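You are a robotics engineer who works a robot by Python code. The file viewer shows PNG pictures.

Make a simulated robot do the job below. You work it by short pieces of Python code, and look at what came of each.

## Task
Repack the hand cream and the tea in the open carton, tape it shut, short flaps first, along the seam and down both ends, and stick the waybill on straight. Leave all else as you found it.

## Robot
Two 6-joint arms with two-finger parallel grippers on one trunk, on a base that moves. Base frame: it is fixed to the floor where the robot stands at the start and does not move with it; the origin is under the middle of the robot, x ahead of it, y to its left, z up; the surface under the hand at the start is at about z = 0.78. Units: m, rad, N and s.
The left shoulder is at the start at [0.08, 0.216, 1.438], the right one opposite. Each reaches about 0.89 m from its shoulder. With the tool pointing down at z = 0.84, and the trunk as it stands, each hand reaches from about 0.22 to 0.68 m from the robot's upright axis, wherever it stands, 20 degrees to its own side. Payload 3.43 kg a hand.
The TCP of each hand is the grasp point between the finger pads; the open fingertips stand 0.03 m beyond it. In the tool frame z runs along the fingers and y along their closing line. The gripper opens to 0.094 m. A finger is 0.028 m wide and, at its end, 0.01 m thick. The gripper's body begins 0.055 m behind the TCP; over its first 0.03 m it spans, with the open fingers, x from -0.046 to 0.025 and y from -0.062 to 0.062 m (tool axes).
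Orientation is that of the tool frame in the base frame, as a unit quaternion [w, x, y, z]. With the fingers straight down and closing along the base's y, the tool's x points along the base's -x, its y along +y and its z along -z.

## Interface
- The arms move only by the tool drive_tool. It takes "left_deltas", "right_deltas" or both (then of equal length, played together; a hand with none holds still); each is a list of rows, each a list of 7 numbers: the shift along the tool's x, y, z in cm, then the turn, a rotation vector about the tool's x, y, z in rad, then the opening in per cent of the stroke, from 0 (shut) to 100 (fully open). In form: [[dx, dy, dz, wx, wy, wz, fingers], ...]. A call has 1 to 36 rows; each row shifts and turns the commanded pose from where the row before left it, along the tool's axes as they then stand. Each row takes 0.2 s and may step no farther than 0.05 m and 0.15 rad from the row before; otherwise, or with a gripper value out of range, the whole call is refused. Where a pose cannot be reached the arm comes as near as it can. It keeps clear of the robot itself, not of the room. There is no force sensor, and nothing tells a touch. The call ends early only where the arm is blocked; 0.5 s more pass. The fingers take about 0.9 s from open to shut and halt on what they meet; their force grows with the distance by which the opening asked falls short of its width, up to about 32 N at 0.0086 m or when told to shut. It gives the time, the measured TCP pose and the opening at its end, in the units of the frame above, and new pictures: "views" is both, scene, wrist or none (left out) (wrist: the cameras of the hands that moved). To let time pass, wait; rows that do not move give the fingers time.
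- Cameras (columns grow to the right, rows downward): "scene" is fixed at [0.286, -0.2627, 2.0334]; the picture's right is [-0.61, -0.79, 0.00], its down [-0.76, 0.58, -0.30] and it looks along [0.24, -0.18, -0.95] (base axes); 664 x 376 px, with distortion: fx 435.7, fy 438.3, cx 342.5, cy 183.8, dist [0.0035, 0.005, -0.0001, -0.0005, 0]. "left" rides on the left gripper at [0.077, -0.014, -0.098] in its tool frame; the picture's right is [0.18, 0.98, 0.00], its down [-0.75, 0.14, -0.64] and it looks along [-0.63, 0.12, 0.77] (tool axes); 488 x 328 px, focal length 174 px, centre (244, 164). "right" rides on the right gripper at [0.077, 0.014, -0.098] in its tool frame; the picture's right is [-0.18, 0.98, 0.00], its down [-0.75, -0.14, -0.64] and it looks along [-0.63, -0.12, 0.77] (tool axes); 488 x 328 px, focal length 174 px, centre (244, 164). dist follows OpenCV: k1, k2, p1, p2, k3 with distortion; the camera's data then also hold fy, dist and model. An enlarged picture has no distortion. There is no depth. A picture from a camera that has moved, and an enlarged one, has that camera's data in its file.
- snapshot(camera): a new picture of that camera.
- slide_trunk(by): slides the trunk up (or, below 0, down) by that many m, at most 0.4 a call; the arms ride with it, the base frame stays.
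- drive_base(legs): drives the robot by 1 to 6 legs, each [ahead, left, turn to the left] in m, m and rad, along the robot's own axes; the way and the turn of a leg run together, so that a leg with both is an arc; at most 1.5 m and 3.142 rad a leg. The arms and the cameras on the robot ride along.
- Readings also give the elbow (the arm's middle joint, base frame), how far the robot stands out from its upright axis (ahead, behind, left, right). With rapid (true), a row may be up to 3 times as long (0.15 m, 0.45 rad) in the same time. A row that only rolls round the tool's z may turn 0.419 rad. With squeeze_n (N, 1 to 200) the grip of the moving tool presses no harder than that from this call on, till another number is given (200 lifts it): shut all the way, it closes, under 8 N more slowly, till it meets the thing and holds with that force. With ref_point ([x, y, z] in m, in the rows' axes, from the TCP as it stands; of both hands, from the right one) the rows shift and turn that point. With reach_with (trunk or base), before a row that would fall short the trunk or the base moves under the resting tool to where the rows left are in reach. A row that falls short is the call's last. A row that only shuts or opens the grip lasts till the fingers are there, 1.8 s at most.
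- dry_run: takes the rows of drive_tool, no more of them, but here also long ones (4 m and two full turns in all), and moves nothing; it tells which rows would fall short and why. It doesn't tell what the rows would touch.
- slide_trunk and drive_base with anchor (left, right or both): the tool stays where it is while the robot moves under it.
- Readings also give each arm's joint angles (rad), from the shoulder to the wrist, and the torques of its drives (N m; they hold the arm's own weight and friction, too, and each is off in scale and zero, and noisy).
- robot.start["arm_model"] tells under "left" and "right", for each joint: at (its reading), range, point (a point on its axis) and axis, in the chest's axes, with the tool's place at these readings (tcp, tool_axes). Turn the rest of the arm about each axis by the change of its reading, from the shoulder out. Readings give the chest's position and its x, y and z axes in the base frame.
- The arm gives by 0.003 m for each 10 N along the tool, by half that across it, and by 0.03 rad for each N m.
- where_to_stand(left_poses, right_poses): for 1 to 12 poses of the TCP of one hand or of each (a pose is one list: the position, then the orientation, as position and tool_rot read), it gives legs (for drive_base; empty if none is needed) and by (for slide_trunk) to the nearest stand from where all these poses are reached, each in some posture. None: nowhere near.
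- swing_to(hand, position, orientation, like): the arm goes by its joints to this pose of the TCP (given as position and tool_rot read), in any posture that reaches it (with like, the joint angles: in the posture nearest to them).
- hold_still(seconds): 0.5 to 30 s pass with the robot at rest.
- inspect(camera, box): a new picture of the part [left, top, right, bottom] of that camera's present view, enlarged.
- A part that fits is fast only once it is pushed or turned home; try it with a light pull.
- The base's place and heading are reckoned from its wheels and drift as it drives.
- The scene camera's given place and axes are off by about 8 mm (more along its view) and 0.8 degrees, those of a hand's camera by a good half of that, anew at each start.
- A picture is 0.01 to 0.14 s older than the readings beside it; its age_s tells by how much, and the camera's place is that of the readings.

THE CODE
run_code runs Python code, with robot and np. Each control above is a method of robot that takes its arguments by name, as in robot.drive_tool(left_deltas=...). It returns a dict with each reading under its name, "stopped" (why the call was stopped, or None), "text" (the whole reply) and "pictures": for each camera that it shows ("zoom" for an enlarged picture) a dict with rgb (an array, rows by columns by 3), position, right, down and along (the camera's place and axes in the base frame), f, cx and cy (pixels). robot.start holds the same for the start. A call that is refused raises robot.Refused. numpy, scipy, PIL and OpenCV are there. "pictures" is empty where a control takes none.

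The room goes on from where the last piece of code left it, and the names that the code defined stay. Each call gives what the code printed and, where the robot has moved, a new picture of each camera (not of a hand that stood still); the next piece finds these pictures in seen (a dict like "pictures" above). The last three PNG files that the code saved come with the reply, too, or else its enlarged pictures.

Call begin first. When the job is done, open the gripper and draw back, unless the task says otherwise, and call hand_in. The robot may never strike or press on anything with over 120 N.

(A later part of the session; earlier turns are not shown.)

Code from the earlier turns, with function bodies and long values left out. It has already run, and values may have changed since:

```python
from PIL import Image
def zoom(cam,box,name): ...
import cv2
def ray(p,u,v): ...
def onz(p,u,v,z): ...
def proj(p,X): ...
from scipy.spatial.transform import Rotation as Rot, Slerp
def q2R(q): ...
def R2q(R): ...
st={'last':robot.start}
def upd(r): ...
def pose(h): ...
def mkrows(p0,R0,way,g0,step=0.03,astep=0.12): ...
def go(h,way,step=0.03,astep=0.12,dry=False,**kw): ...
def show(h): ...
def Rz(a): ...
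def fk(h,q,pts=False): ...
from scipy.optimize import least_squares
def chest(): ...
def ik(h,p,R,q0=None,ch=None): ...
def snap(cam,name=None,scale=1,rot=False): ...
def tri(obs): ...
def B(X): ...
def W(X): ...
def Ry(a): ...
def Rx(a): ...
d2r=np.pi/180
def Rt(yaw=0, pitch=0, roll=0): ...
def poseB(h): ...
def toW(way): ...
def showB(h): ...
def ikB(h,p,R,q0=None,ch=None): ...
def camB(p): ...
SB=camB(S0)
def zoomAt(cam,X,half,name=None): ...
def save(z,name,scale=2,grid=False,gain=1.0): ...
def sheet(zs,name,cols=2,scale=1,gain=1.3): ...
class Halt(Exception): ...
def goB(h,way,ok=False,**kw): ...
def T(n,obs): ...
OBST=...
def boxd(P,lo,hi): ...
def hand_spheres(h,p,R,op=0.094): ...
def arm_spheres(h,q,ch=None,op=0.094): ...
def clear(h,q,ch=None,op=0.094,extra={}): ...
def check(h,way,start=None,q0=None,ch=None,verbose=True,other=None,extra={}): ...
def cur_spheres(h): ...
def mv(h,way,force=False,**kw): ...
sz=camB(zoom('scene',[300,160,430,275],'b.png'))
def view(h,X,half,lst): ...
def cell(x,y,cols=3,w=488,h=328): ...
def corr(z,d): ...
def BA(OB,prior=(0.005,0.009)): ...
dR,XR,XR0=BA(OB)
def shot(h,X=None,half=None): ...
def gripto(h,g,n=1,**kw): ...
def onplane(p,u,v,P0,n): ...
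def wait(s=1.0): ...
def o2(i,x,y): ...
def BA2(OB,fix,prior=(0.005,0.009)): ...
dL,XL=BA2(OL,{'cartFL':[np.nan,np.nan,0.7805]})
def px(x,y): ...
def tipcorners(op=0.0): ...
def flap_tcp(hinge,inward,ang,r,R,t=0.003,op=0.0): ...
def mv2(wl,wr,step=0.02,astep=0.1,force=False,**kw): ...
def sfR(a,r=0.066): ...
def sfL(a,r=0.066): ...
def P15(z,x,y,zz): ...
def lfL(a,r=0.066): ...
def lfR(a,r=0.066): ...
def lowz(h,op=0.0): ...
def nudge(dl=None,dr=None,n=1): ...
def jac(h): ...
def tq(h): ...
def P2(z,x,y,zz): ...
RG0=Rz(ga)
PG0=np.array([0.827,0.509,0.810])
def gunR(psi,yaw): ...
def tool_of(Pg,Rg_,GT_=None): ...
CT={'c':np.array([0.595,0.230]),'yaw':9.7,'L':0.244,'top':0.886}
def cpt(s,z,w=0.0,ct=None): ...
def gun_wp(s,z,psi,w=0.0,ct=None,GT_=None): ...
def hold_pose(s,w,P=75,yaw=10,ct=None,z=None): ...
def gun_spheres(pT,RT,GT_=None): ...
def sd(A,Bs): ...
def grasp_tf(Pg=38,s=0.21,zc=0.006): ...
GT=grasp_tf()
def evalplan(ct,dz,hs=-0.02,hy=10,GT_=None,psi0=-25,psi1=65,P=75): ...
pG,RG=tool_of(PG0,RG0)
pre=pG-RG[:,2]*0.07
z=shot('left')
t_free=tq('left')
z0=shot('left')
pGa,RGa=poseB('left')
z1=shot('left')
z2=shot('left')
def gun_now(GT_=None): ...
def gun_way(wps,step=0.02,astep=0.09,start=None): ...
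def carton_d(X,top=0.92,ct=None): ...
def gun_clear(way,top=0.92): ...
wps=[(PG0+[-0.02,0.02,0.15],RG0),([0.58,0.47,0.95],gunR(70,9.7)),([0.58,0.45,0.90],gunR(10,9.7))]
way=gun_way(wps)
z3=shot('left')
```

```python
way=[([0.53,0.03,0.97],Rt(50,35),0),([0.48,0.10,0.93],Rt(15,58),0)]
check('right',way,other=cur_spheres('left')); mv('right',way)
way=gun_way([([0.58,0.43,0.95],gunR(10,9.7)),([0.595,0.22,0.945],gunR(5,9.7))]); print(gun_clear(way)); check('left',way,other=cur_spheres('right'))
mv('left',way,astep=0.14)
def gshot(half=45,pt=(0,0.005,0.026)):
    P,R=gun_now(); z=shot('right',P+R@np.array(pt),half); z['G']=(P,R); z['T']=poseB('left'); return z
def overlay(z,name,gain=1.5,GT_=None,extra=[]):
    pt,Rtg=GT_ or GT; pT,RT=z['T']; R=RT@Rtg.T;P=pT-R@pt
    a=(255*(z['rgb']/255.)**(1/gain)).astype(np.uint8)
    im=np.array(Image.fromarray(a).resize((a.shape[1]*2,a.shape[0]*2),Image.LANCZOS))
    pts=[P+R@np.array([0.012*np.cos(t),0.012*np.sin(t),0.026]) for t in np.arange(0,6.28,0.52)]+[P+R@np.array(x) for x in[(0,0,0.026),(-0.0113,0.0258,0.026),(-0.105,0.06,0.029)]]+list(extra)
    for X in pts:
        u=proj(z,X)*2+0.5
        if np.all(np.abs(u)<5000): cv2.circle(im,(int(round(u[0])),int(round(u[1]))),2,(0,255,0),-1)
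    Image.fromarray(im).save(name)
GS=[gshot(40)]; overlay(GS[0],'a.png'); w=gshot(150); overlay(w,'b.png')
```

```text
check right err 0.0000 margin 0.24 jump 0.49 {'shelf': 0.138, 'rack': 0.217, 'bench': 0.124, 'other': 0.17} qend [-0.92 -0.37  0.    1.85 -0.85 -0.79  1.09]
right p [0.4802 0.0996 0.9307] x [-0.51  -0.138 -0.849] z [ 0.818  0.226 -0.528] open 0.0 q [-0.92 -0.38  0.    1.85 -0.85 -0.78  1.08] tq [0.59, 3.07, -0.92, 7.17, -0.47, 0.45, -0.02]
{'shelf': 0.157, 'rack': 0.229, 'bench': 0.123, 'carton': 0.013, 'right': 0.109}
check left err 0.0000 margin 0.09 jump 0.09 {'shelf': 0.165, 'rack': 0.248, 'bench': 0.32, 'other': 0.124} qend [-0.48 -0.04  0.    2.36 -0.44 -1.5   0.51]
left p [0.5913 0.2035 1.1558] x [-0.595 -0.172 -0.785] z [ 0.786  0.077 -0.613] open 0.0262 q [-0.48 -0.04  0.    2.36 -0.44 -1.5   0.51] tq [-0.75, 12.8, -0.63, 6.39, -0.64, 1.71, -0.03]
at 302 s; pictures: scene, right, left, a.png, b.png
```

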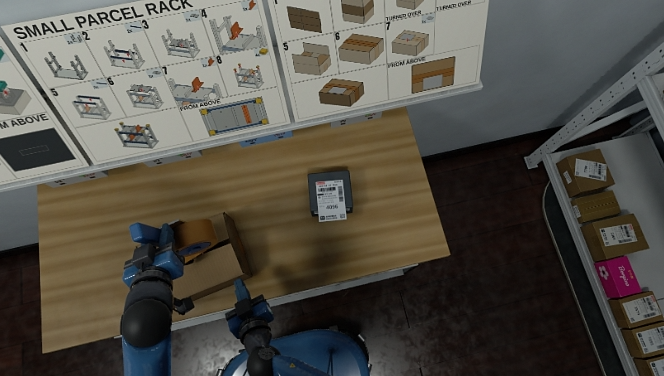

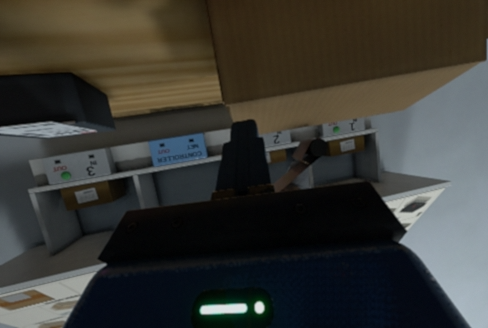

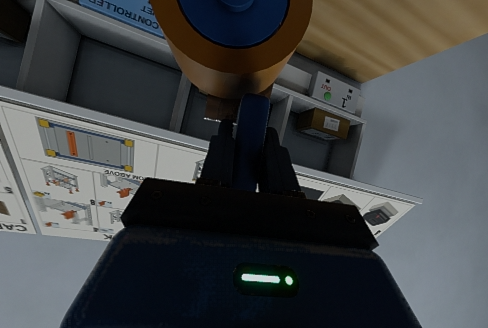

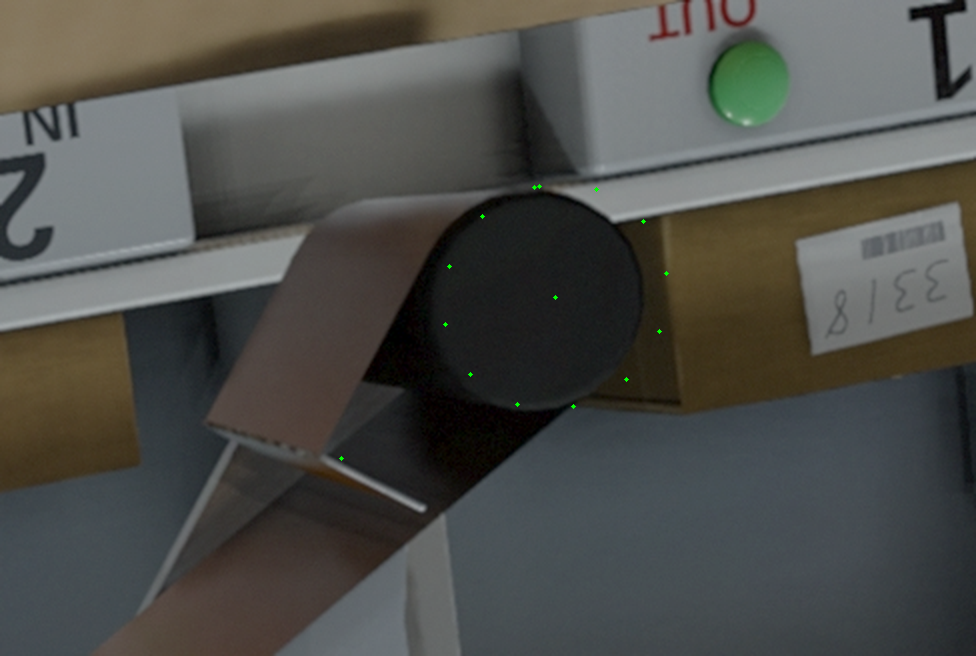

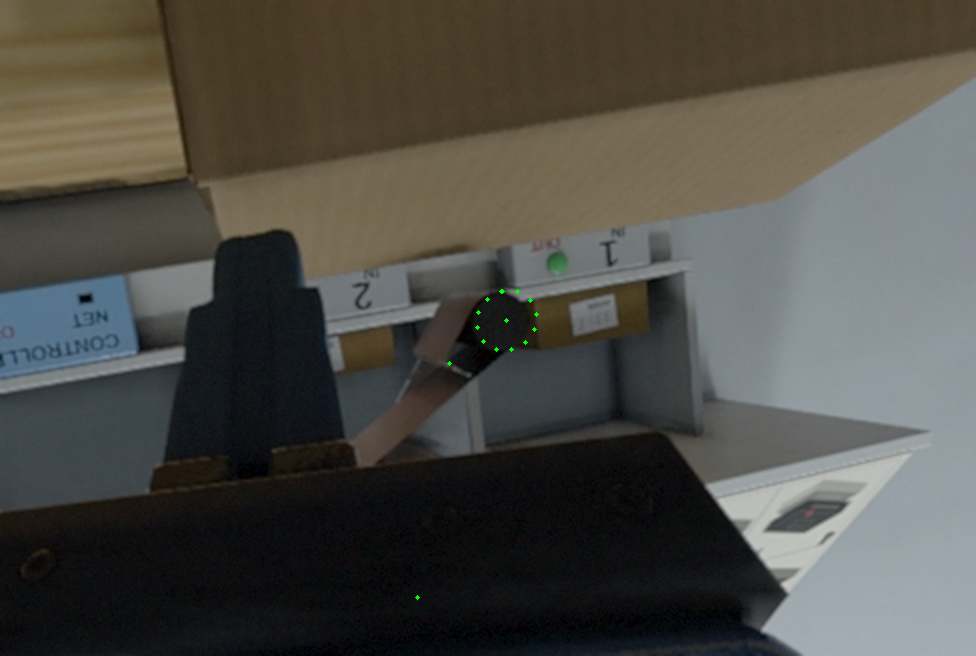

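```python
way=gun_way([([0.58,0.31,0.945],gunR(30,9.7))]); print(gun_clear(way)); mv('left',way,astep=0.14); wait(0.5)
GS.append(gshot(40)); overlay(GS[1],'a.png')
way=gun_way([([0.60,0.15,0.95],gunR(0,9.7)),([0.625,0.06,0.94],gunR(-20,9.7))]); print(gun_clear(way)); check('left',way,other=cur_spheres('right'));mv('left',way,astep=0.14); wait(0.5)
GS.append(gshot(40)); overlay(GS[2],'b.png')
```

```text
{'shelf': 0.161, 'rack': 0.234, 'bench': 0.152, 'carton': 0.012, 'right': 0.12}
left p [0.5602 0.3809 1.1473] x [-0.54  -0.485 -0.688] z [ 0.829 -0.164 -0.535] open 0.0262 q [ 0.43 -0.21  0.    2.43  0.55 -1.36  0.11] tq [-0.86, 8.15, -0.81, 7.37, 0.8, 1.59, 0.15]
{'shelf': 0.124, 'rack': 0.192, 'bench': 0.148, 'carton': 0.014, 'right': 0.069}
check left err 0.0000 margin 0.08 jump 0.17 {'shelf': 0.122, 'rack': 0.203, 'bench': 0.313, 'other': 0.018} qend [-0.96  0.53  0.    1.41 -0.93 -1.64  0.72]
left p [ 0.6377 -0.0409  1.1272] x [-0.653  0.15  -0.742] z [ 0.741  0.329 -0.585] open 0.0262 q [-0.96  0.52  0.    1.44 -0.92 -1.64  0.72] tq [-0.21, 22.79, -0.71, 6.61, -1.61, 0.76, -0.16]
at 308 s; pictures: scene, left, a.png, b.png
```

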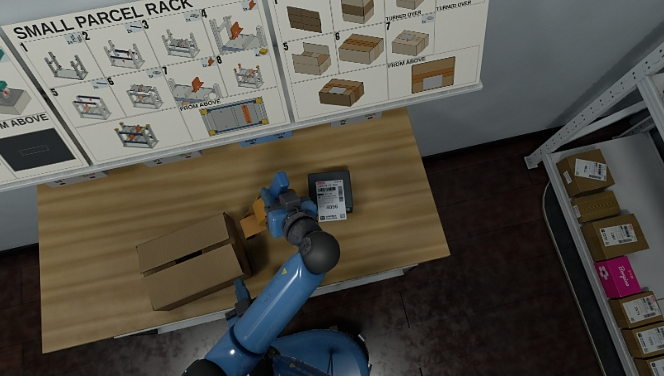

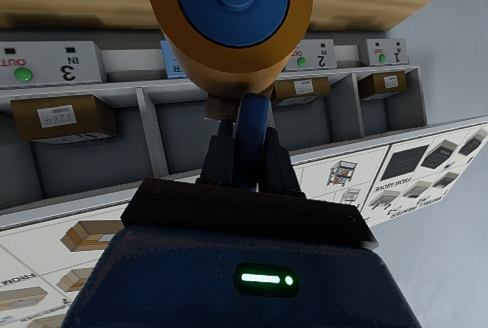

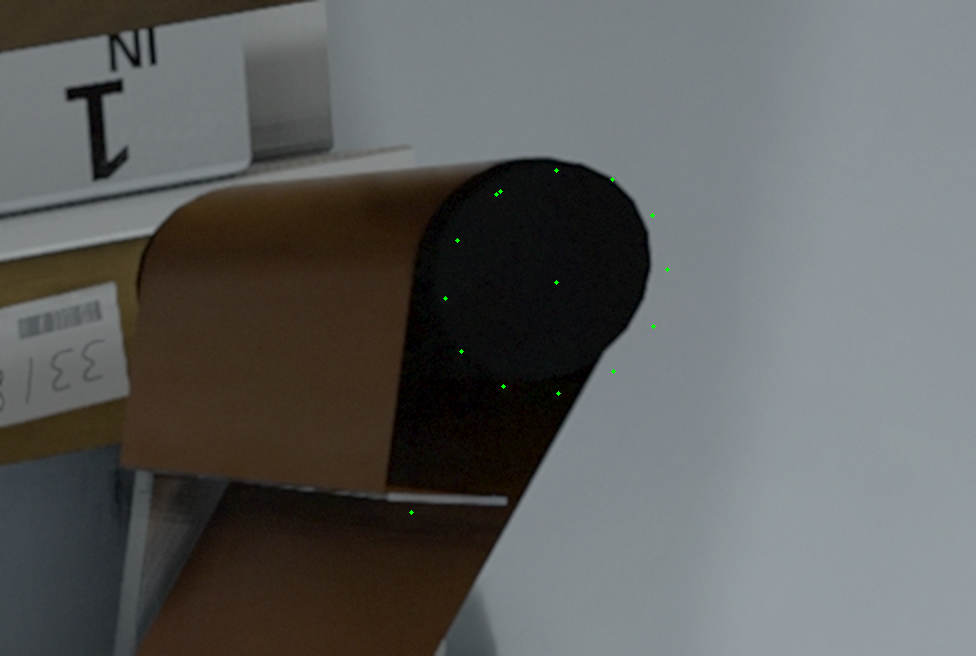

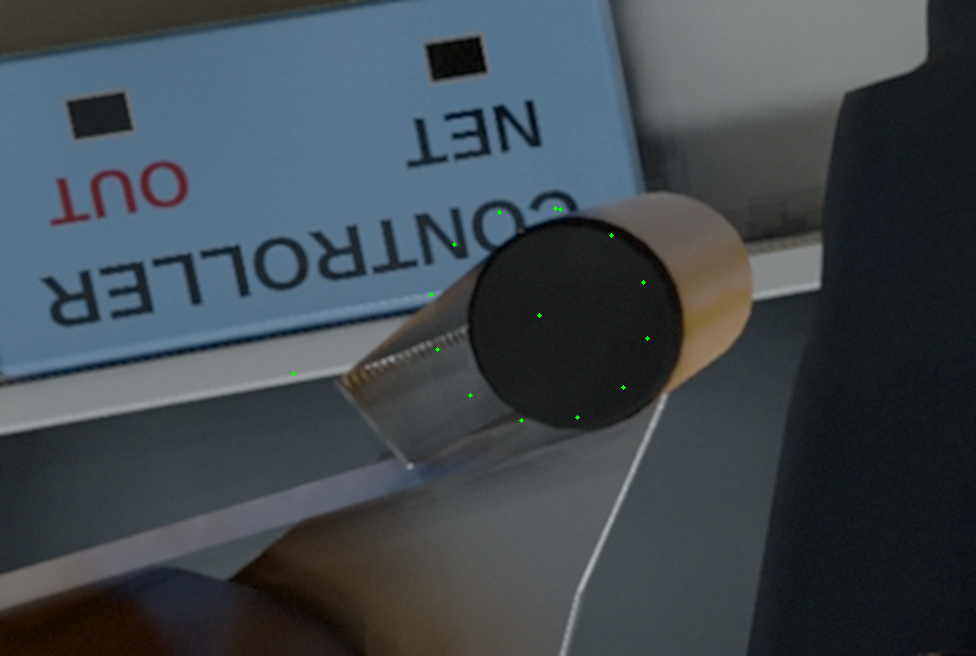

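```python
def in_gun(z,GT_=None):
    pt,Rtg=GT_ or GT; pT,RT=z['T']; R=RT@Rtg.T;P=pT-R@pt
    o=dict(z); o['position']=R.T@(z['position']-P)
    for k in('right','down','along'): o[k]=R.T@z[k]
    return o
g=[in_gun(z) for z in GS]
rcn=T('roller face',[(g[0],533/2,300/2),(g[1],541/2,268/2),(g[2],576/2,323/2)])
t1=T('tail near',[(g[0],322/2,457/2),(g[1],387/2,491/2),(g[2],342/2,383/2)])
T('blade base',[(g[0],426/2,510/2),(g[1],506/2,501/2),(g[2],410/2,467/2)])
for i,(u,v) in enumerate([(207,423),(122,467)]): print('tail far',onplane(g[i],u/2,v/2,t1,[0,1,0]))
print([np.linalg.norm(onplane(g[i],a/2,v/2,rcn,[0,0,1])-onplane(g[i],b/2,v/2,rcn,[0,0,1]))/2 for i,(a,b,v) in enumerate([(425,642,300),(432,650,268),(469,683,323)])])
print(st['last']['text'])
```

```text
roller face [-0.001  -0.0024  0.0193] [0.0017, 0.0014, 0.0005]
tail near [-0.0128  0.0233  0.0172] [0.0017, 0.0014, 0.0007]
blade base [-0.0211  0.0139  0.0187] [0.0014, 0.0011, 0.0004]
tail far [-0.0142  0.0233 -0.0355]
tail far [-0.0123  0.0233 -0.028 ]
[np.float64(0.012010203656571836), np.float64(0.012151298906042943), np.float64(0.01210807650132509)]
clock: 308.1
left_position: [0.5635, -0.3036, 1.1256]
left_tool_rot: [0.445, 0.189, 0.87, 0.096]
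left_opening: 0.0262
left_joint angles: [-0.958, 0.525, 0.0, 1.429, -0.922, -1.637, 0.717]
left_joint torques: [-0.33, 23.19, -0.69, 6.7, -1.59, 0.61, -0.1]
left_elbow: [0.3345, -0.0007, 1.163]
right_position: [0.478, -0.1089, 0.93]
right_tool_rot: [0.484, 0.071, 0.872, -0.037]
right_opening: 0.0
right_joint angles: [-0.92, -0.377, 0.0, 1.854, -0.846, -0.777, 1.079]
right_joint torques: [0.29, 2.8, -1.14, 7.12, -0.47, 0.42, 0.0]
right_elbow: [0.0331, -0.23, 1.1071]
trunk travel left (down, up): [-0.789, 0.051]
robot x, y, heading: [0.132, 0.0419, -0.411]
stands out: [0.568, 0.397, 0.366, 0.367]
chest position: [0.1316, 0.0431, 1.4563]
chest axes: [[0.9166, -0.3997, -0.0006], [0.3997, 0.9166, 0.0006], [0.0004, -0.0008, 1.0]]
at 308 s; pictures: none, as the robot has not moved
```

```python
GT0=GT
GT=(GT0[0]-np.array([-0.001,-0.002,-0.006]),GT0[1])
print(gun_now())
HS,HY,HP=-0.035,22,78
p1,Rh=hold_pose(HS,0.016,HP,HY,z=0.927)
way=[([0.50,0.14,0.945],Rt(20,70),0),(p1,Rh,0)]
check('right',way+[(*hold_pose(HS,0.011,HP,HY),0)],other=cur_spheres('left'))
goB('right',way,dry=True)
```

```text
(array([0.6318, 0.0619, 0.9404]), array([[-0.0633,  0.1575, -0.9855],
       [ 0.3293, -0.9289, -0.1696],
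       [-0.9421, -0.3353,  0.0069]]))
check right err 0.0000 margin 0.77 jump 0.18 {'shelf': 0.247, 'rack': 0.247, 'bench': 0.043, 'other': 0.028} qend [-0.8  -0.01  0.    1.23 -1.84 -0.44  1.96]
every row is in reach
at 308 s; pictures: scene
```

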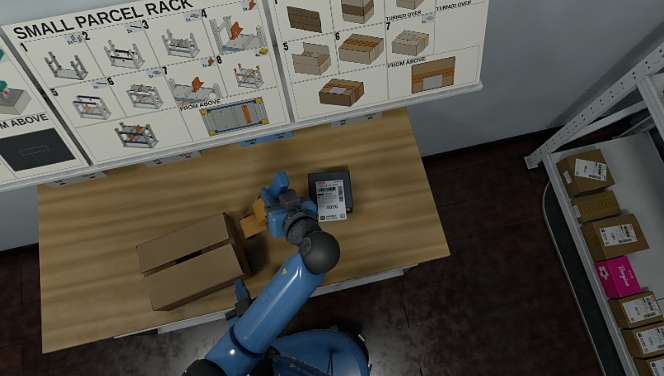

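```python
mv('right',way,step=0.02); t0r=tq('right'); print(lowz('right'))
mv('right',[(*hold_pose(HS,0.013,HP,HY,z=0.905),0),(*hold_pose(HS,0.012,HP,HY,z=0.890),0)],step=0.005)
print(lowz('right'),tq('right')-t0r,jac('right')[2])
for i in range(6):
    nudge(None,[0,0,-0.002]); d=tq('right')-t0r; print(round(lowz('right'),4),d)
    if d[2]<-4.5: break
s1=zoom('scene',[110,185,290,320],'a.png')
```

```text
right p [0.591  0.1893 0.9469] x [-0.189 -0.083 -0.978] z [ 0.908  0.365 -0.207] open 0.0 q [-0.8  -0.06  0.    1.42 -1.53 -0.42  1.62] tq [0.27, 8.15, -1.05, 7.39, -0.28, -0.24, -0.06]
0.926943073431791
right p [0.5885 0.1878 0.9118] x [-0.193 -0.072 -0.979] z [ 0.907  0.368 -0.206] open 0.0 q [-0.8  -0.02  0.    1.26 -1.81 -0.43  1.93] tq [1.07, 6.64, -0.99, 4.74, -0.06, -0.51, -0.02]
0.891878678966487 [ 0.8  -1.51 -2.65  0.22 -0.27  0.04] [-0.      0.4987  0.47   -0.079  -0.0696  0.    ]
0.8905 [ 0.09 -1.77 -3.12  0.2  -0.25  0.09]
0.8877 [-0.2  -2.3  -3.48  0.31 -0.21  0.04]
0.885 [ 0.87 -1.8  -3.41  0.28 -0.3   0.01]
0.8838 [ 0.79 -2.04 -3.9   0.36 -0.2   0.04]
0.8836 [-0.51 -2.93 -5.68  0.57  0.55  0.1 ]
at 315 s; pictures: scene, right, a.png
```

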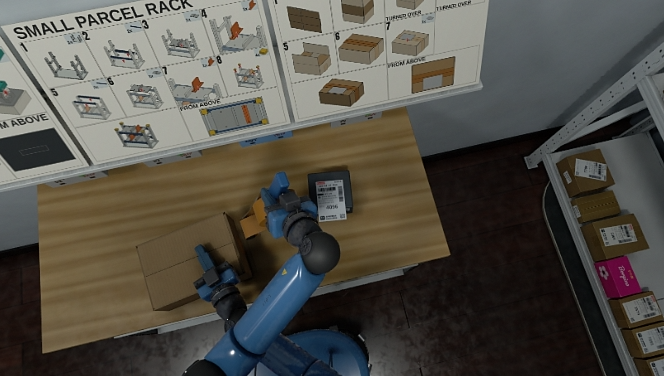

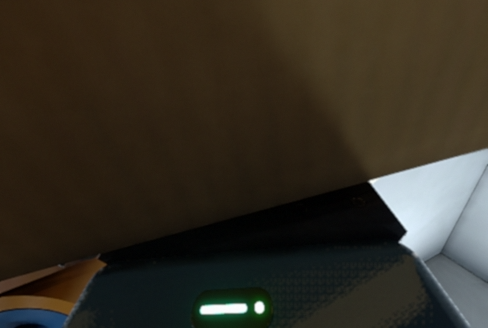

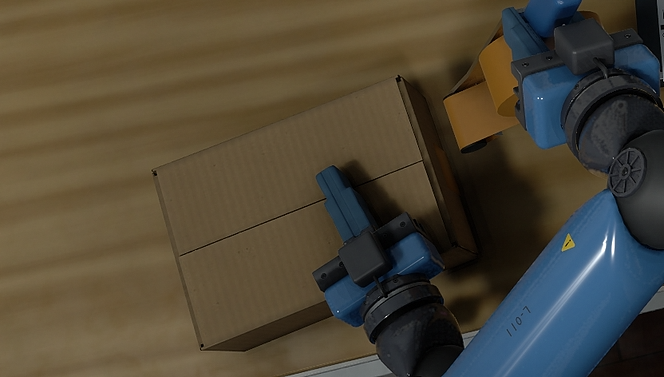

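```python
s1B=camB(s1)
OS=[(sz,271,194,XR['labNR']),(sz,180,202,XR['labNL']),(sz,258,64,XR['labFR']),(sz,319,210,XR['crRF']),(sz,194,294,XR['crLF']),
(s1B,399,76,cpt(-0.122,0.883,0.0865)),(s1B,153,171,cpt(0.122,0.883,0.0865)),(s1B,201,349,cpt(0.122,0.883,-0.0865)),(s1B,423,160,cpt(-0.119,0.886,0)),(s1B,179,256,cpt(0.119,0.886,0)),(s1B,477,258,cpt(-0.122,0.783,-0.087)),(s1B,246,351,cpt(0.122,0.783,-0.087)),(SB,66.3,243,XL['hub'])]
def f(d): return np.r_[np.concatenate([(proj(corr(z,d),X)-[u,v])/z['f']/0.001 for z,u,v,X in OS]),d[:3]/0.008,d[3:]/0.014]
s_=least_squares(f,np.zeros(6),loss='soft_l1'); print(s_.x,s_.fun[:-6].reshape(-1,2).round(1))
CALS=s_.x
def sshot(X,half=45):
    z=corr(zoomAt('scene',X,half),CALS); z['T']=poseB('left'); return z
def seam_pts(): return [cpt(s,0.886) for s in np.linspace(-0.122,0.122,7)]+[cpt(-0.122,0.839,w) for w in(-0.024,0.024)]+[cpt(-0.122,0.78,w) for w in(-0.024,0.024)]
z=sshot(cpt(-0.122,0.86),40); overlay(z,'a.png',extra=seam_pts())
```

```text
[ 0.0018 -0.001   0.     -0.0085  0.003  -0.0094] [[-0.2 -0.3]
 [-0.6  0.3]
 [ 0.1  3.4]
 [-0.4 -1.1]
 [ 0.7  0.1]
 [ 1.3 -0. ]
 [-0.7  0.4]
 [-0.5 -0.1]
 [ 1.5 -0.4]
 [-1.2  0.6]
 [ 1.4 -2.3]
 [-3.  -0.1]
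 [ 1.2  0.3]]
at 315 s; pictures: a.png
```

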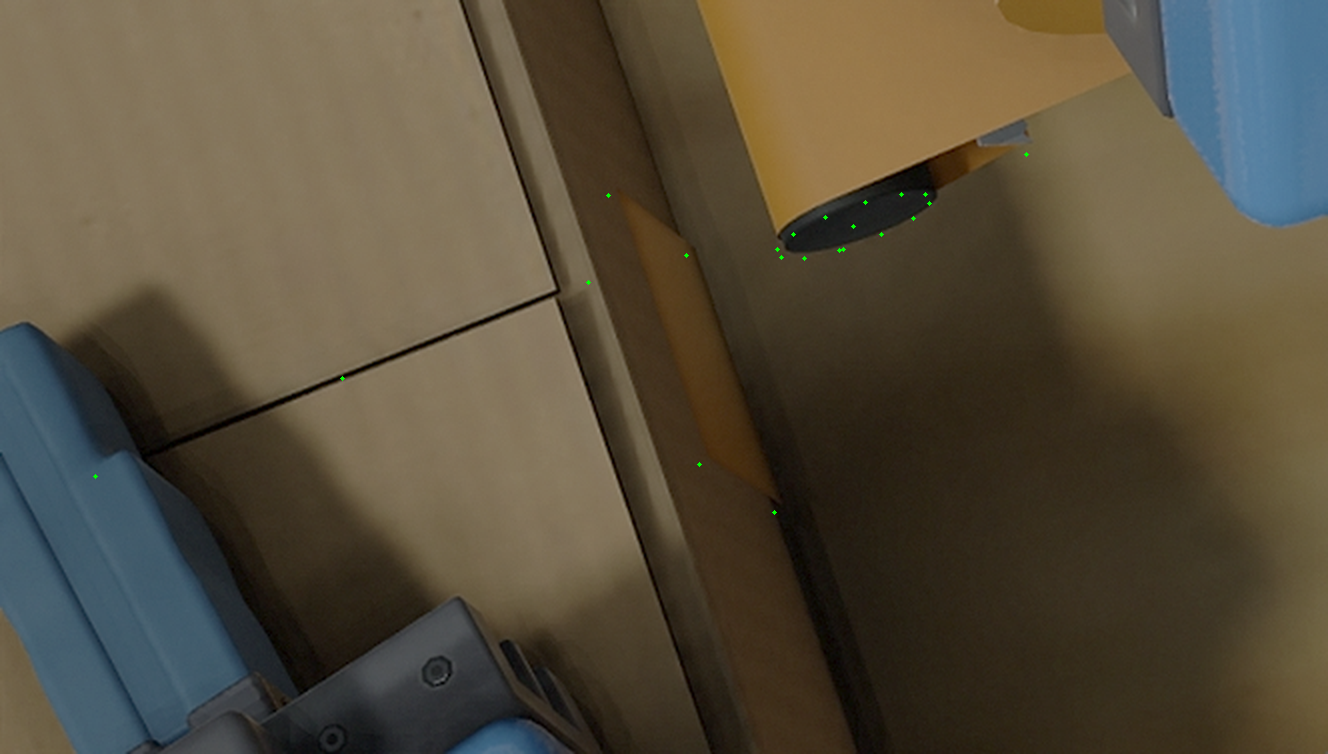

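```python
H=0.122; RR=0.012
def G_(s,z,psi,w=0.0): return (cpt(s,z,w),gunR(psi,CT['yaw']))
def gun_state():
    P,R=gun_now(); Rc=Rz(CT['yaw']*d2r); l=Rc.T@(P-np.r_[CT['c'],0]); a=Rc.T@R[:,0]; c=Rc.T@R[:,2]
    return dict(s=round(l[1],4),z=round(l[2],4),w=round(l[0],4),psi=round(np.degrees(np.arctan2(-a[1],-a[2])),1),skew=round(np.degrees(c[1]),1),cant=round(np.degrees(c[2]),1))
way=gun_way([G_(-H-RR-0.025,0.90,-22),G_(-H-RR-0.02,0.828,-25),G_(-H-RR-0.010,0.828,-25)],step=0.012)
print(gun_clear(way,0.886)); check('left',way,other=cur_spheres('right'))
goB('left',way,dry=True,astep=0.14)
```

```text
{'shelf': 0.12, 'rack': 0.19, 'bench': 0.036, 'carton': 0.01, 'right': 0.047}
check left err 0.0000 margin 0.38 jump 0.05 {'shelf': 0.127, 'rack': 0.206, 'bench': 0.188, 'other': 0.03} qend [-0.97  0.48  0.    1.09 -0.97 -1.46  0.97]
every row is in reach
at 315 s; pictures: scene
```

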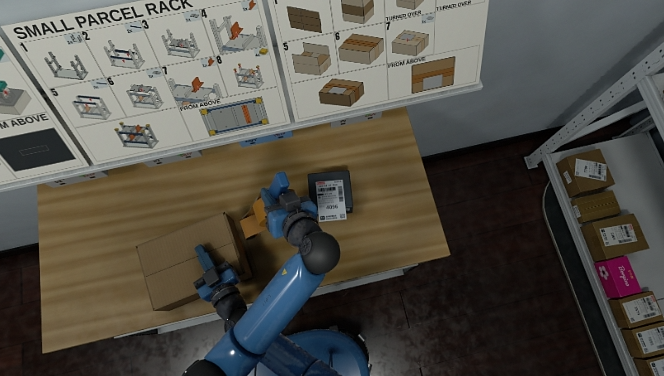

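```python
mv('left',way,astep=0.14); wait(0.5); print(gun_state(),tq('left'),tq('right'),lowz('right'))
z=sshot(cpt(-0.13,0.85),35); overlay(z,'a.png',extra=seam_pts())
zl0=shot('left')
```

```text
left p [ 0.629  -0.0301  1.0026] x [-0.662  0.229 -0.714] z [ 0.735  0.387 -0.557] open 0.0262 q [-0.97  0.48  0.    1.09 -0.98 -1.46  0.96] tq [-0.28, 23.06, -0.77, 6.35, -1.81, -0.05, -0.07]
{'s': np.float64(-0.142), 'z': np.float64(0.8283), 'w': np.float64(0.0022), 'psi': np.float64(-25.2), 'skew': np.float64(0.2), 'cant': np.float64(-0.0)} [-0.79 22.61  6.81 -1.84  0.01 -0.17] [-0.54  4.92  2.84  0.27  0.65  0.03] 0.8835866905047278
at 318 s; pictures: scene, left, a.png
```

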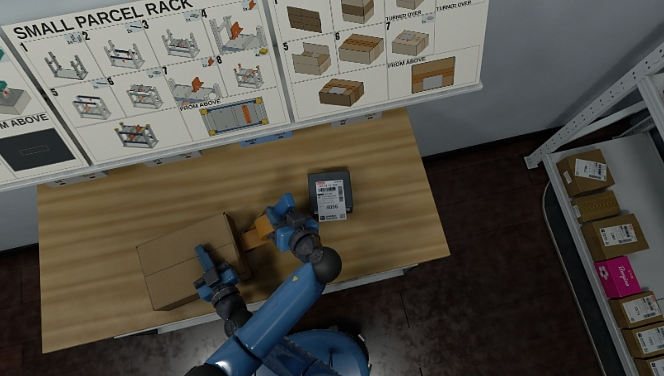

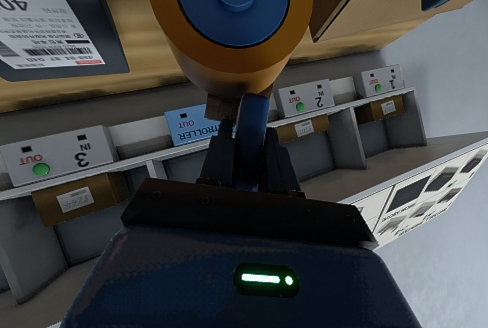

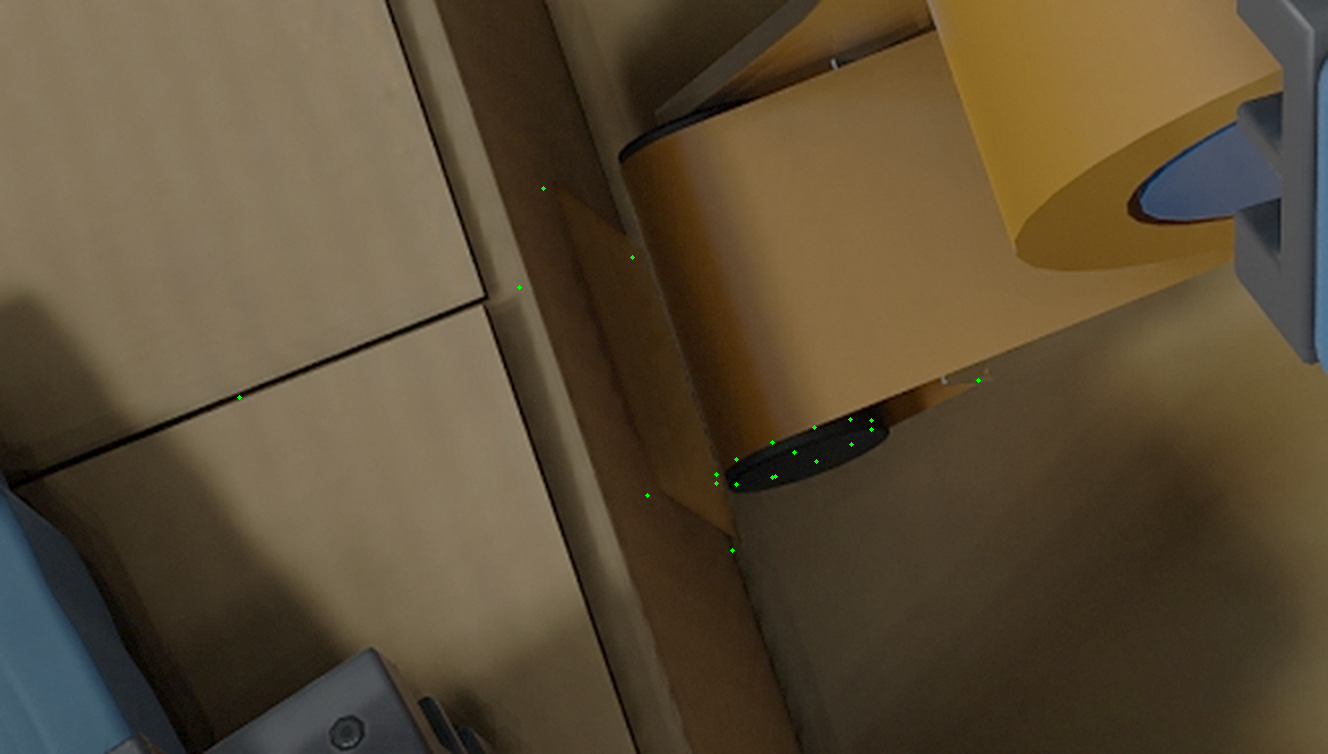

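```python
gs=gun_state()
NOM={'s':float(gs['s']),'z':float(gs['z']),'w':float(gs['w']),'psi':float(gs['psi'])}
LOG=[]
def nom_pose(n): return tool_of(*G_(n['s'],n['z'],n['psi'],n['w']))
def gmove(targets,step=0.006,dpsi=3.0,pre=True,**kw):
    global NOM
    cur=dict(NOM); pts=[]
    for t in targets:
        t={**cur,**t}
        n=max(1,int(np.ceil(np.hypot(t['s']-cur['s'],t['z']-cur['z'])/step-1e-6)),int(np.ceil(abs(t['psi']-cur['psi'])/dpsi-1e-6)))
        for i in range(1,n+1): pts.append({k:cur[k]+(t[k]-cur[k])*i/n for k in cur})
        cur=t
    way=[(*nom_pose(n),0,0.048) for n in pts]
    if pre:
        err,mar,mn,q=check('left',way,other=cur_spheres('right'),verbose=False); gc=gun_clear(way,0.886)
        if err>0.003 or mn['shelf']<0.01 or mn['other']<0 or gc['right']<0.002 or gc['bench']<0.003 or gc['shelf']<0.01:
            print(err,mar,mn,gc); raise Halt('precheck')
    p,R=nom_pose(NOM); rows,_=mkrows(p,R,way,0,0.048,0.145)
    assert len(rows)==len(pts)
    for i in range(0,len(rows),36):
        r=upd(robot.drive_tool(left_deltas=rows[i:i+36],**kw))
        bad=[l for l in r['text'].split('\n') if 'out of reach' in l or 'blocked' in l]
        if bad or r.get('stopped'): print(bad,gun_state()); raise Halt(str(bad))
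    NOM=cur; return r
def force_est(dt):
    J=jac('left'); P,R=gun_now(); pT,_=poseB('left'); r_=P-pT
    Jr=J[:3]+np.cross(J[3:].T,r_).T
    wgt=1/np.array([0.6,0.7,0.4,0.1,0.1,0.07])
    F=np.linalg.lstsq((Jr.T*wgt[:,None]),-dt*wgt,rcond=None)[0]
    F=Rz(CT['yaw']*d2r).T@F
    return dict(Fs=round(F[1],1),Fz=round(F[2],1),Fw=round(F[0],1))
def rep(t0=None):
    g=gun_state(); LOG.append((dict(NOM),g,tq('left'),st['last']['left_joint angles']))
    print('nom',{k:round(v,4) for k,v in NOM.items()},'meas',[float(v) for v in g.values()],'op',st['last']['left_opening'],'F',{k:float(v) for k,v in force_est(tq('left')-t0).items()} if t0 is not None else tq('left'))
gmove([{'w':0.0,'s':-0.140}]); t0=np.mean([ (wait(0.5),tq('left'))[1] for i in range(3)],0); rep(t0)
for s in(-0.136,-0.133,-0.130,-0.128):
    gmove([{'s':s}]); rep(t0)
z=sshot(cpt(-0.13,0.85),35); overlay(z,'a.png',extra=seam_pts())
```

```text
nom {'s': -0.14, 'z': 0.8283, 'w': 0.0, 'psi': -25.2} meas [-0.1406, 0.8278, 0.0006, -25.2, 0.2, -0.0] op 0.0262 F {'Fs': -0.1, 'Fz': 0.3, 'Fw': -0.2}
nom {'s': -0.136, 'z': 0.8283, 'w': 0.0, 'psi': -25.2} meas [-0.1366, 0.8285, -0.0001, -25.2, 0.2, -0.0] op 0.0262 F {'Fs': -0.3, 'Fz': 0.4, 'Fw': -0.4}
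nom {'s': -0.133, 'z': 0.8283, 'w': 0.0, 'psi': -25.2} meas [-0.1348, 0.8281, 0.0001, -24.9, 0.4, -0.0] op 0.0262 F {'Fs': -0.8, 'Fz': 0.2, 'Fw': -0.2}
nom {'s': -0.13, 'z': 0.8283, 'w': 0.0, 'psi': -25.2} meas [-0.1335, 0.8272, 0.0006, -24.4, 0.3, 0.0] op 0.0262 F {'Fs': -2.9, 'Fz': 0.2, 'Fw': 0.1}
nom {'s': -0.128, 'z': 0.8283, 'w': 0.0, 'psi': -25.2} meas [-0.1335, 0.8281, 0.0008, -24.1, 0.3, -0.0] op 0.0262 F {'Fs': -3.9, 'Fz': 0.5, 'Fw': -0.1}
at 324 s; pictures: scene, left, a.png
```

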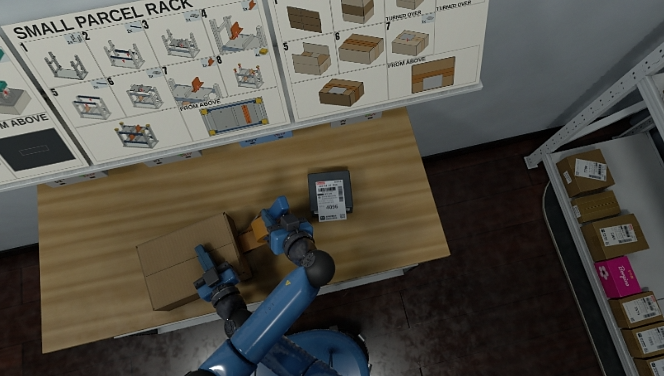

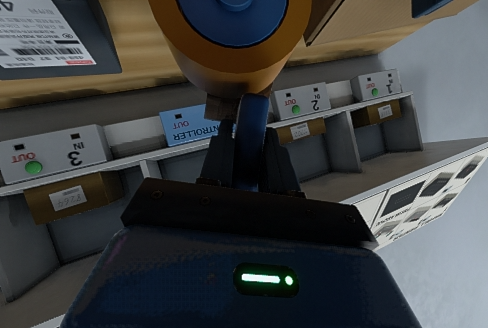

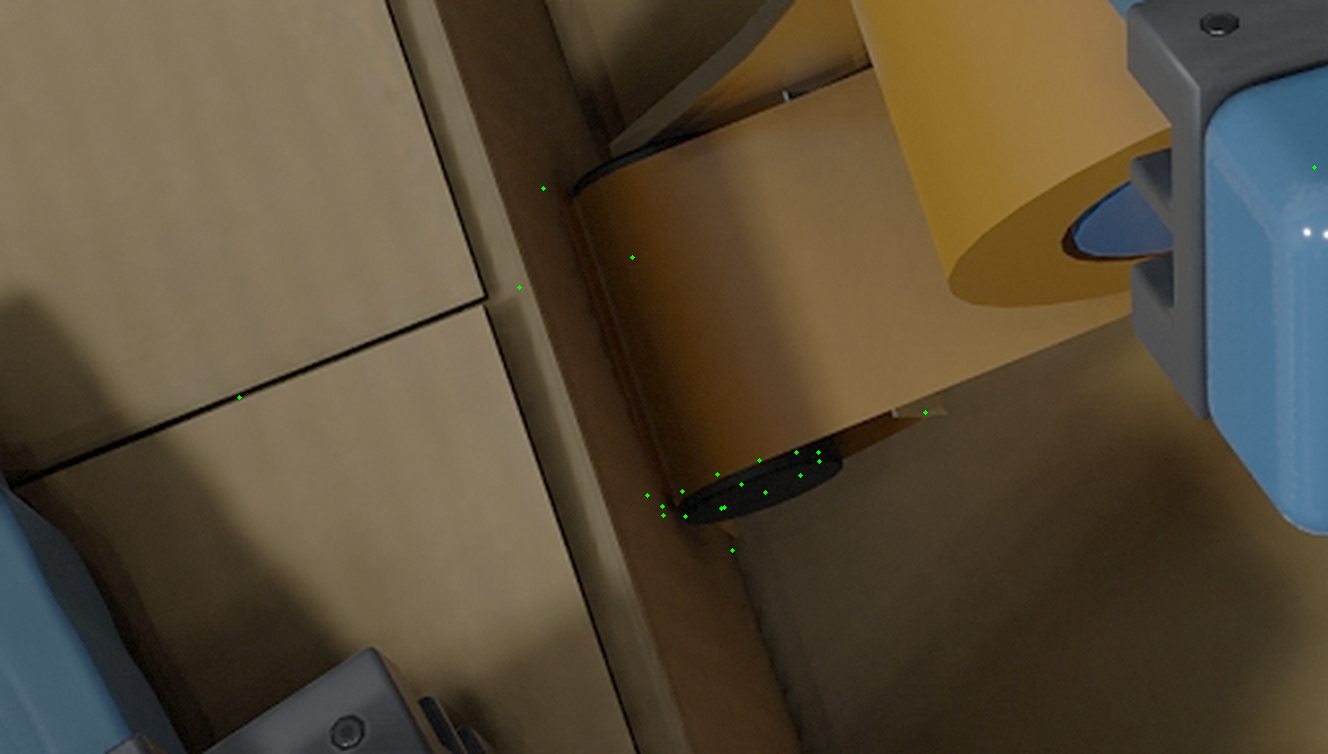

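```python
gmove([{'s':-0.1262}]); wait(0.5); rep(t0)
for zz in(0.834,0.841,0.849):
    gmove([{'z':zz}],step=0.003); rep(t0)
z=sshot(cpt(-0.13,0.85),35); overlay(z,'a.png',extra=seam_pts())
save(shot('left'),'b.png',gain=1.5)
```

```text
nom {'s': -0.1262, 'z': 0.8283, 'w': 0.0, 'psi': -25.2} meas [-0.1332, 0.8266, 0.0008, -23.7, 0.4, -0.2] op 0.0262 F {'Fs': -4.8, 'Fz': 1.1, 'Fw': -0.1}
nom {'s': -0.1262, 'z': 0.834, 'w': 0.0, 'psi': -25.2} meas [-0.1328, 0.8319, -0.0006, -23.7, 0.3, -0.0] op 0.0262 F {'Fs': -4.3, 'Fz': 0.5, 'Fw': -0.5}
nom {'s': -0.1262, 'z': 0.841, 'w': 0.0, 'psi': -25.2} meas [-0.1334, 0.8376, -0.0009, -23.6, 0.2, 0.1] op 0.0262 F {'Fs': -4.9, 'Fz': 0.7, 'Fw': -0.5}
nom {'s': -0.1262, 'z': 0.849, 'w': 0.0, 'psi': -25.2} meas [-0.1315, 0.8466, -0.0014, -23.8, 0.2, 0.1] op 0.0262 F {'Fs': -4.3, 'Fz': 0.3, 'Fw': -0.4}
at 327 s; pictures: scene, left, a.png, b.png
```

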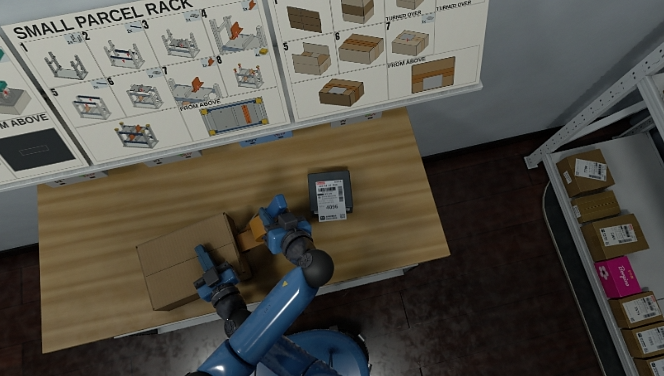

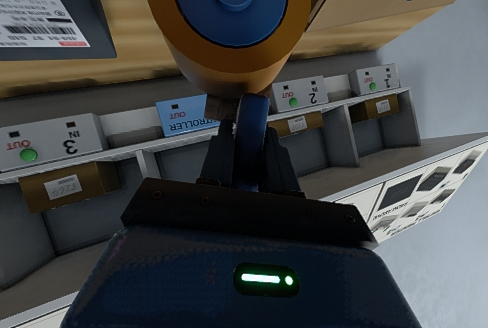

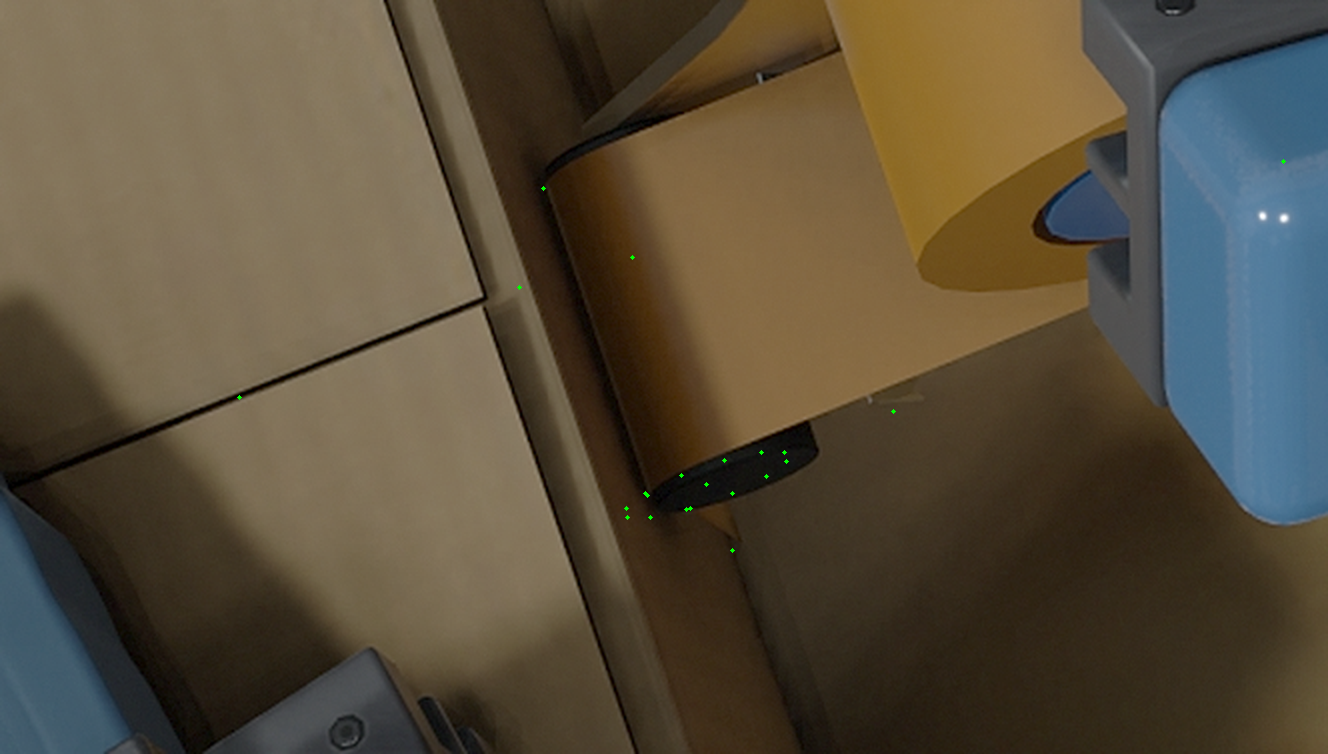

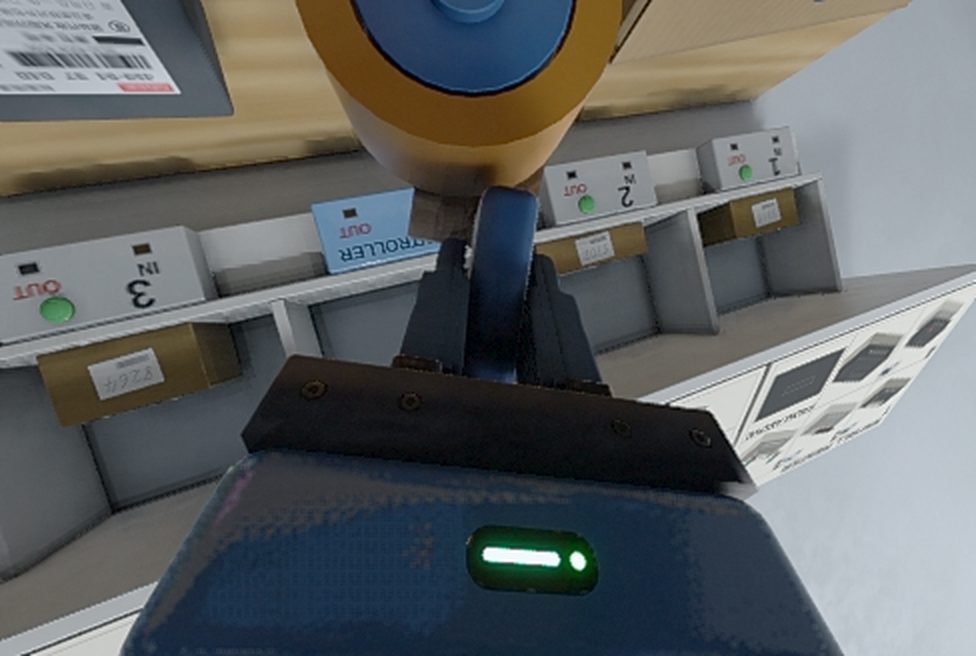

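```python
def Cmat(psi):
    a=psi*d2r; r=np.array([-0.21*np.sin(a)+0.033*np.cos(a),-0.21*np.cos(a)-0.033*np.sin(a)])
    t=np.array([-r[1],r[0]]); return 0.036*np.outer(t,t)+0.00028*np.eye(2)
def pressed(s,z,psi,F):
    d=Cmat(psi)@np.array(F,float); return {'s':s-d[0],'z':z-d[1],'psi':psi}
print(pressed(-0.1335,0.8466,-25.2,(-4.7,0)))
TOP=0.886
def corner(th,sign):
    n=np.array([sign*np.cos(th*d2r),np.sin(th*d2r)])
    cs=[np.array([sign*0.1218,0.881]),np.array([sign*0.117,TOP])]
    c=max(cs,key=lambda c:c@n); return c+RR*n,n
for zz in(0.862,0.878):
    gmove([pressed(-0.1337,zz,-24,(-4.7,0))],step=0.004); rep(t0)
for th in(15,30,45,60,75,90):
    p,n=corner(th,-1); gmove([pressed(p[0],p[1],-22,n*(4.7+1.3*th/90))],step=0.003); rep(t0)
z=sshot(cpt(-0.13,0.87),35); overlay(z,'a.png',extra=seam_pts())
```

```text
{'s': np.float64(-0.12694506634922356), 'z': np.float64(0.8501511054379173), 'psi': -25.2}
nom {'s': np.float64(-0.127), 'z': np.float64(0.8655), 'w': 0.0, 'psi': -24} meas [-0.1323, 0.8635, -0.0002, -22.8, 0.3, -0.2] op 0.0262 F {'Fs': -4.0, 'Fz': 0.6, 'Fw': -0.6}
nom {'s': np.float64(-0.127), 'z': np.float64(0.8815), 'w': 0.0, 'psi': -24} meas [-0.1323, 0.88, -0.0, -22.6, 0.3, -0.2] op 0.0262 F {'Fs': -4.1, 'Fz': 0.4, 'Fw': -0.9}
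nom {'s': np.float64(-0.1273), 'z': np.float64(0.8866), 'w': 0.0, 'psi': -22} meas [-0.1311, 0.8846, -0.0004, -20.8, 0.4, -0.1] op 0.0262 F {'Fs': -4.3, 'Fz': 1.5, 'Fw': -1.4}
nom {'s': np.float64(-0.1275), 'z': np.float64(0.8884), 'w': 0.0, 'psi': -22} meas [-0.1323, 0.8863, 0.0009, -21.0, 0.4, -0.1] op 0.0262 F {'Fs': -3.7, 'Fz': 1.9, 'Fw': -1.2}
nom {'s': np.float64(-0.1226), 'z': np.float64(0.8945), 'w': 0.0, 'psi': -22} meas [-0.126, 0.8951, -0.0012, -21.4, 0.4, 0.0] op 0.0262 F {'Fs': -3.0, 'Fz': 2.5, 'Fw': -1.7}
nom {'s': np.float64(-0.1223), 'z': np.float64(0.895), 'w': 0.0, 'psi': -22} meas [-0.126, 0.8951, -0.0013, -21.4, 0.4, 0.0] op 0.0262 F {'Fs': -3.0, 'Fz': 2.6, 'Fw': -2.1}
nom {'s': np.float64(-0.1219), 'z': np.float64(0.8947), 'w': 0.0, 'psi': -22} meas [-0.126, 0.895, -0.0012, -21.3, 0.3, 0.0] op 0.0262 F {'Fs': -3.2, 'Fz': 2.6, 'Fw': -1.8}
nom {'s': np.float64(-0.1213), 'z': np.float64(0.8937), 'w': 0.0, 'psi': -22} meas [-0.126, 0.8946, -0.0008, -21.3, 0.3, 0.0] op 0.0262 F {'Fs': -4.0, 'Fz': 3.9, 'Fw': -1.8}
at 333 s; pictures: scene, left, a.png
```

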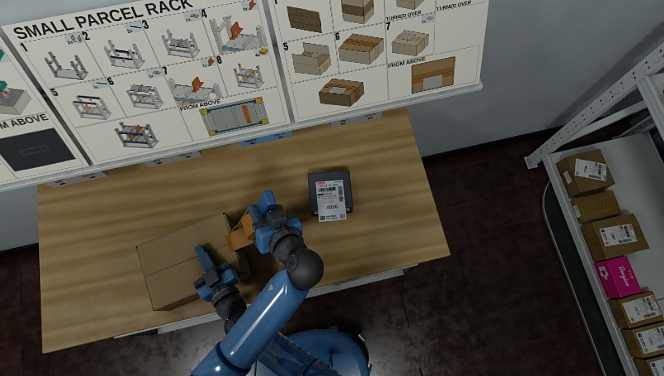

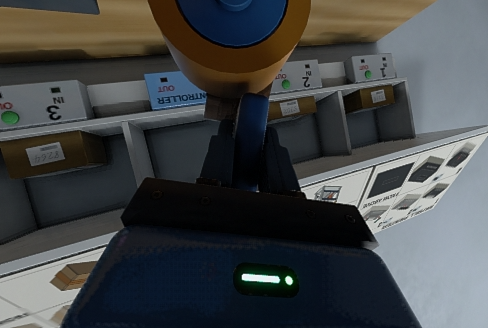

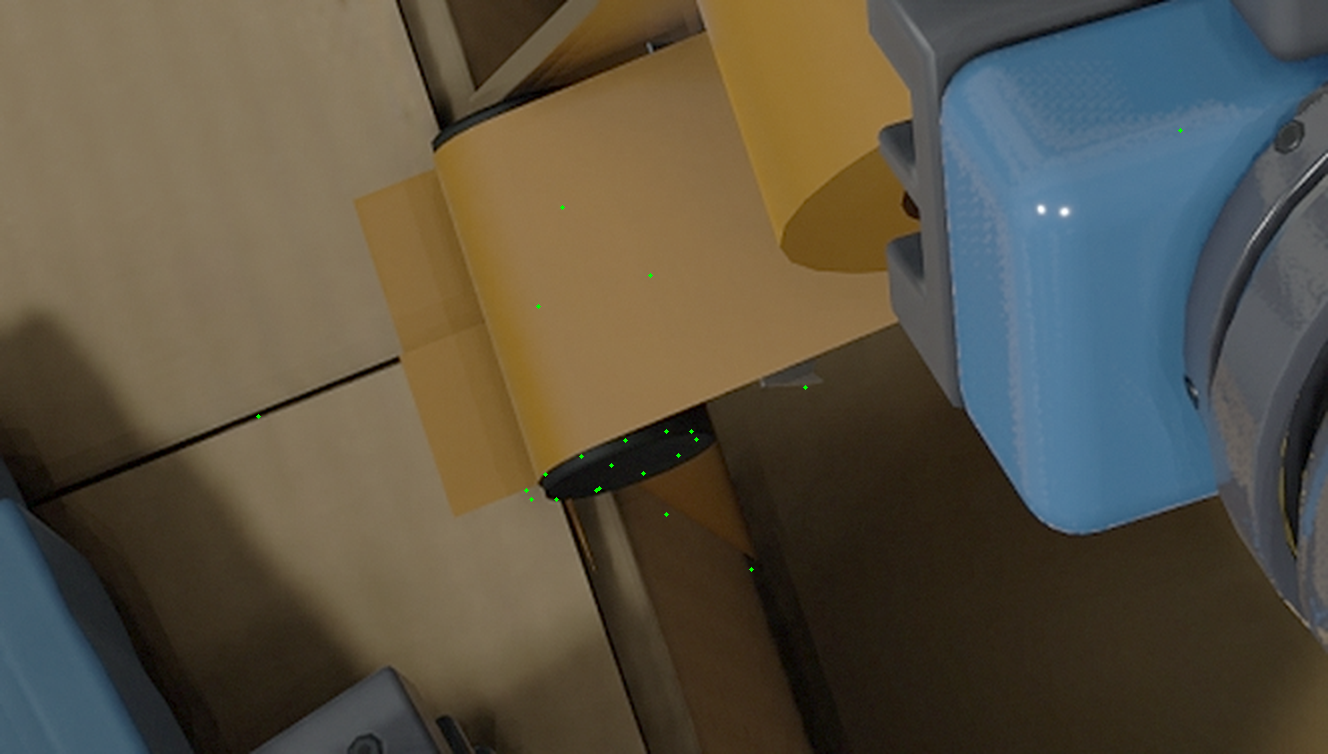

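```python
gmove([{'s':-0.117,'z':0.8965}],step=0.002); rep(t0)
gmove([{'s':-0.111,'z':0.8965,'psi':-20}],step=0.003); rep(t0)
gmove([{'s':-0.103,'z':0.8962,'psi':-17}],step=0.003); rep(t0)
z=sshot(cpt(-0.11,0.87),35); overlay(z,'a.png',extra=seam_pts())
```

```text
nom {'s': -0.117, 'z': 0.8965, 'w': 0.0, 'psi': -22} meas [-0.1237, 0.8944, -0.0002, -20.3, 0.4, -0.1] op 0.0263 F {'Fs': -6.3, 'Fz': 3.4, 'Fw': -1.3}
nom {'s': -0.111, 'z': 0.8965, 'w': 0.0, 'psi': -20} meas [-0.1214, 0.8961, -0.0012, -17.9, 0.3, -0.1] op 0.0266 F {'Fs': -9.4, 'Fz': 8.4, 'Fw': -2.4}
nom {'s': -0.103, 'z': 0.8962, 'w': 0.0, 'psi': -17} meas [-0.1154, 0.8975, 0.0002, -14.5, 0.4, -0.3] op 0.0278 F {'Fs': -9.7, 'Fz': 11.4, 'Fw': -3.1}
at 336 s; pictures: scene, left, a.png
```

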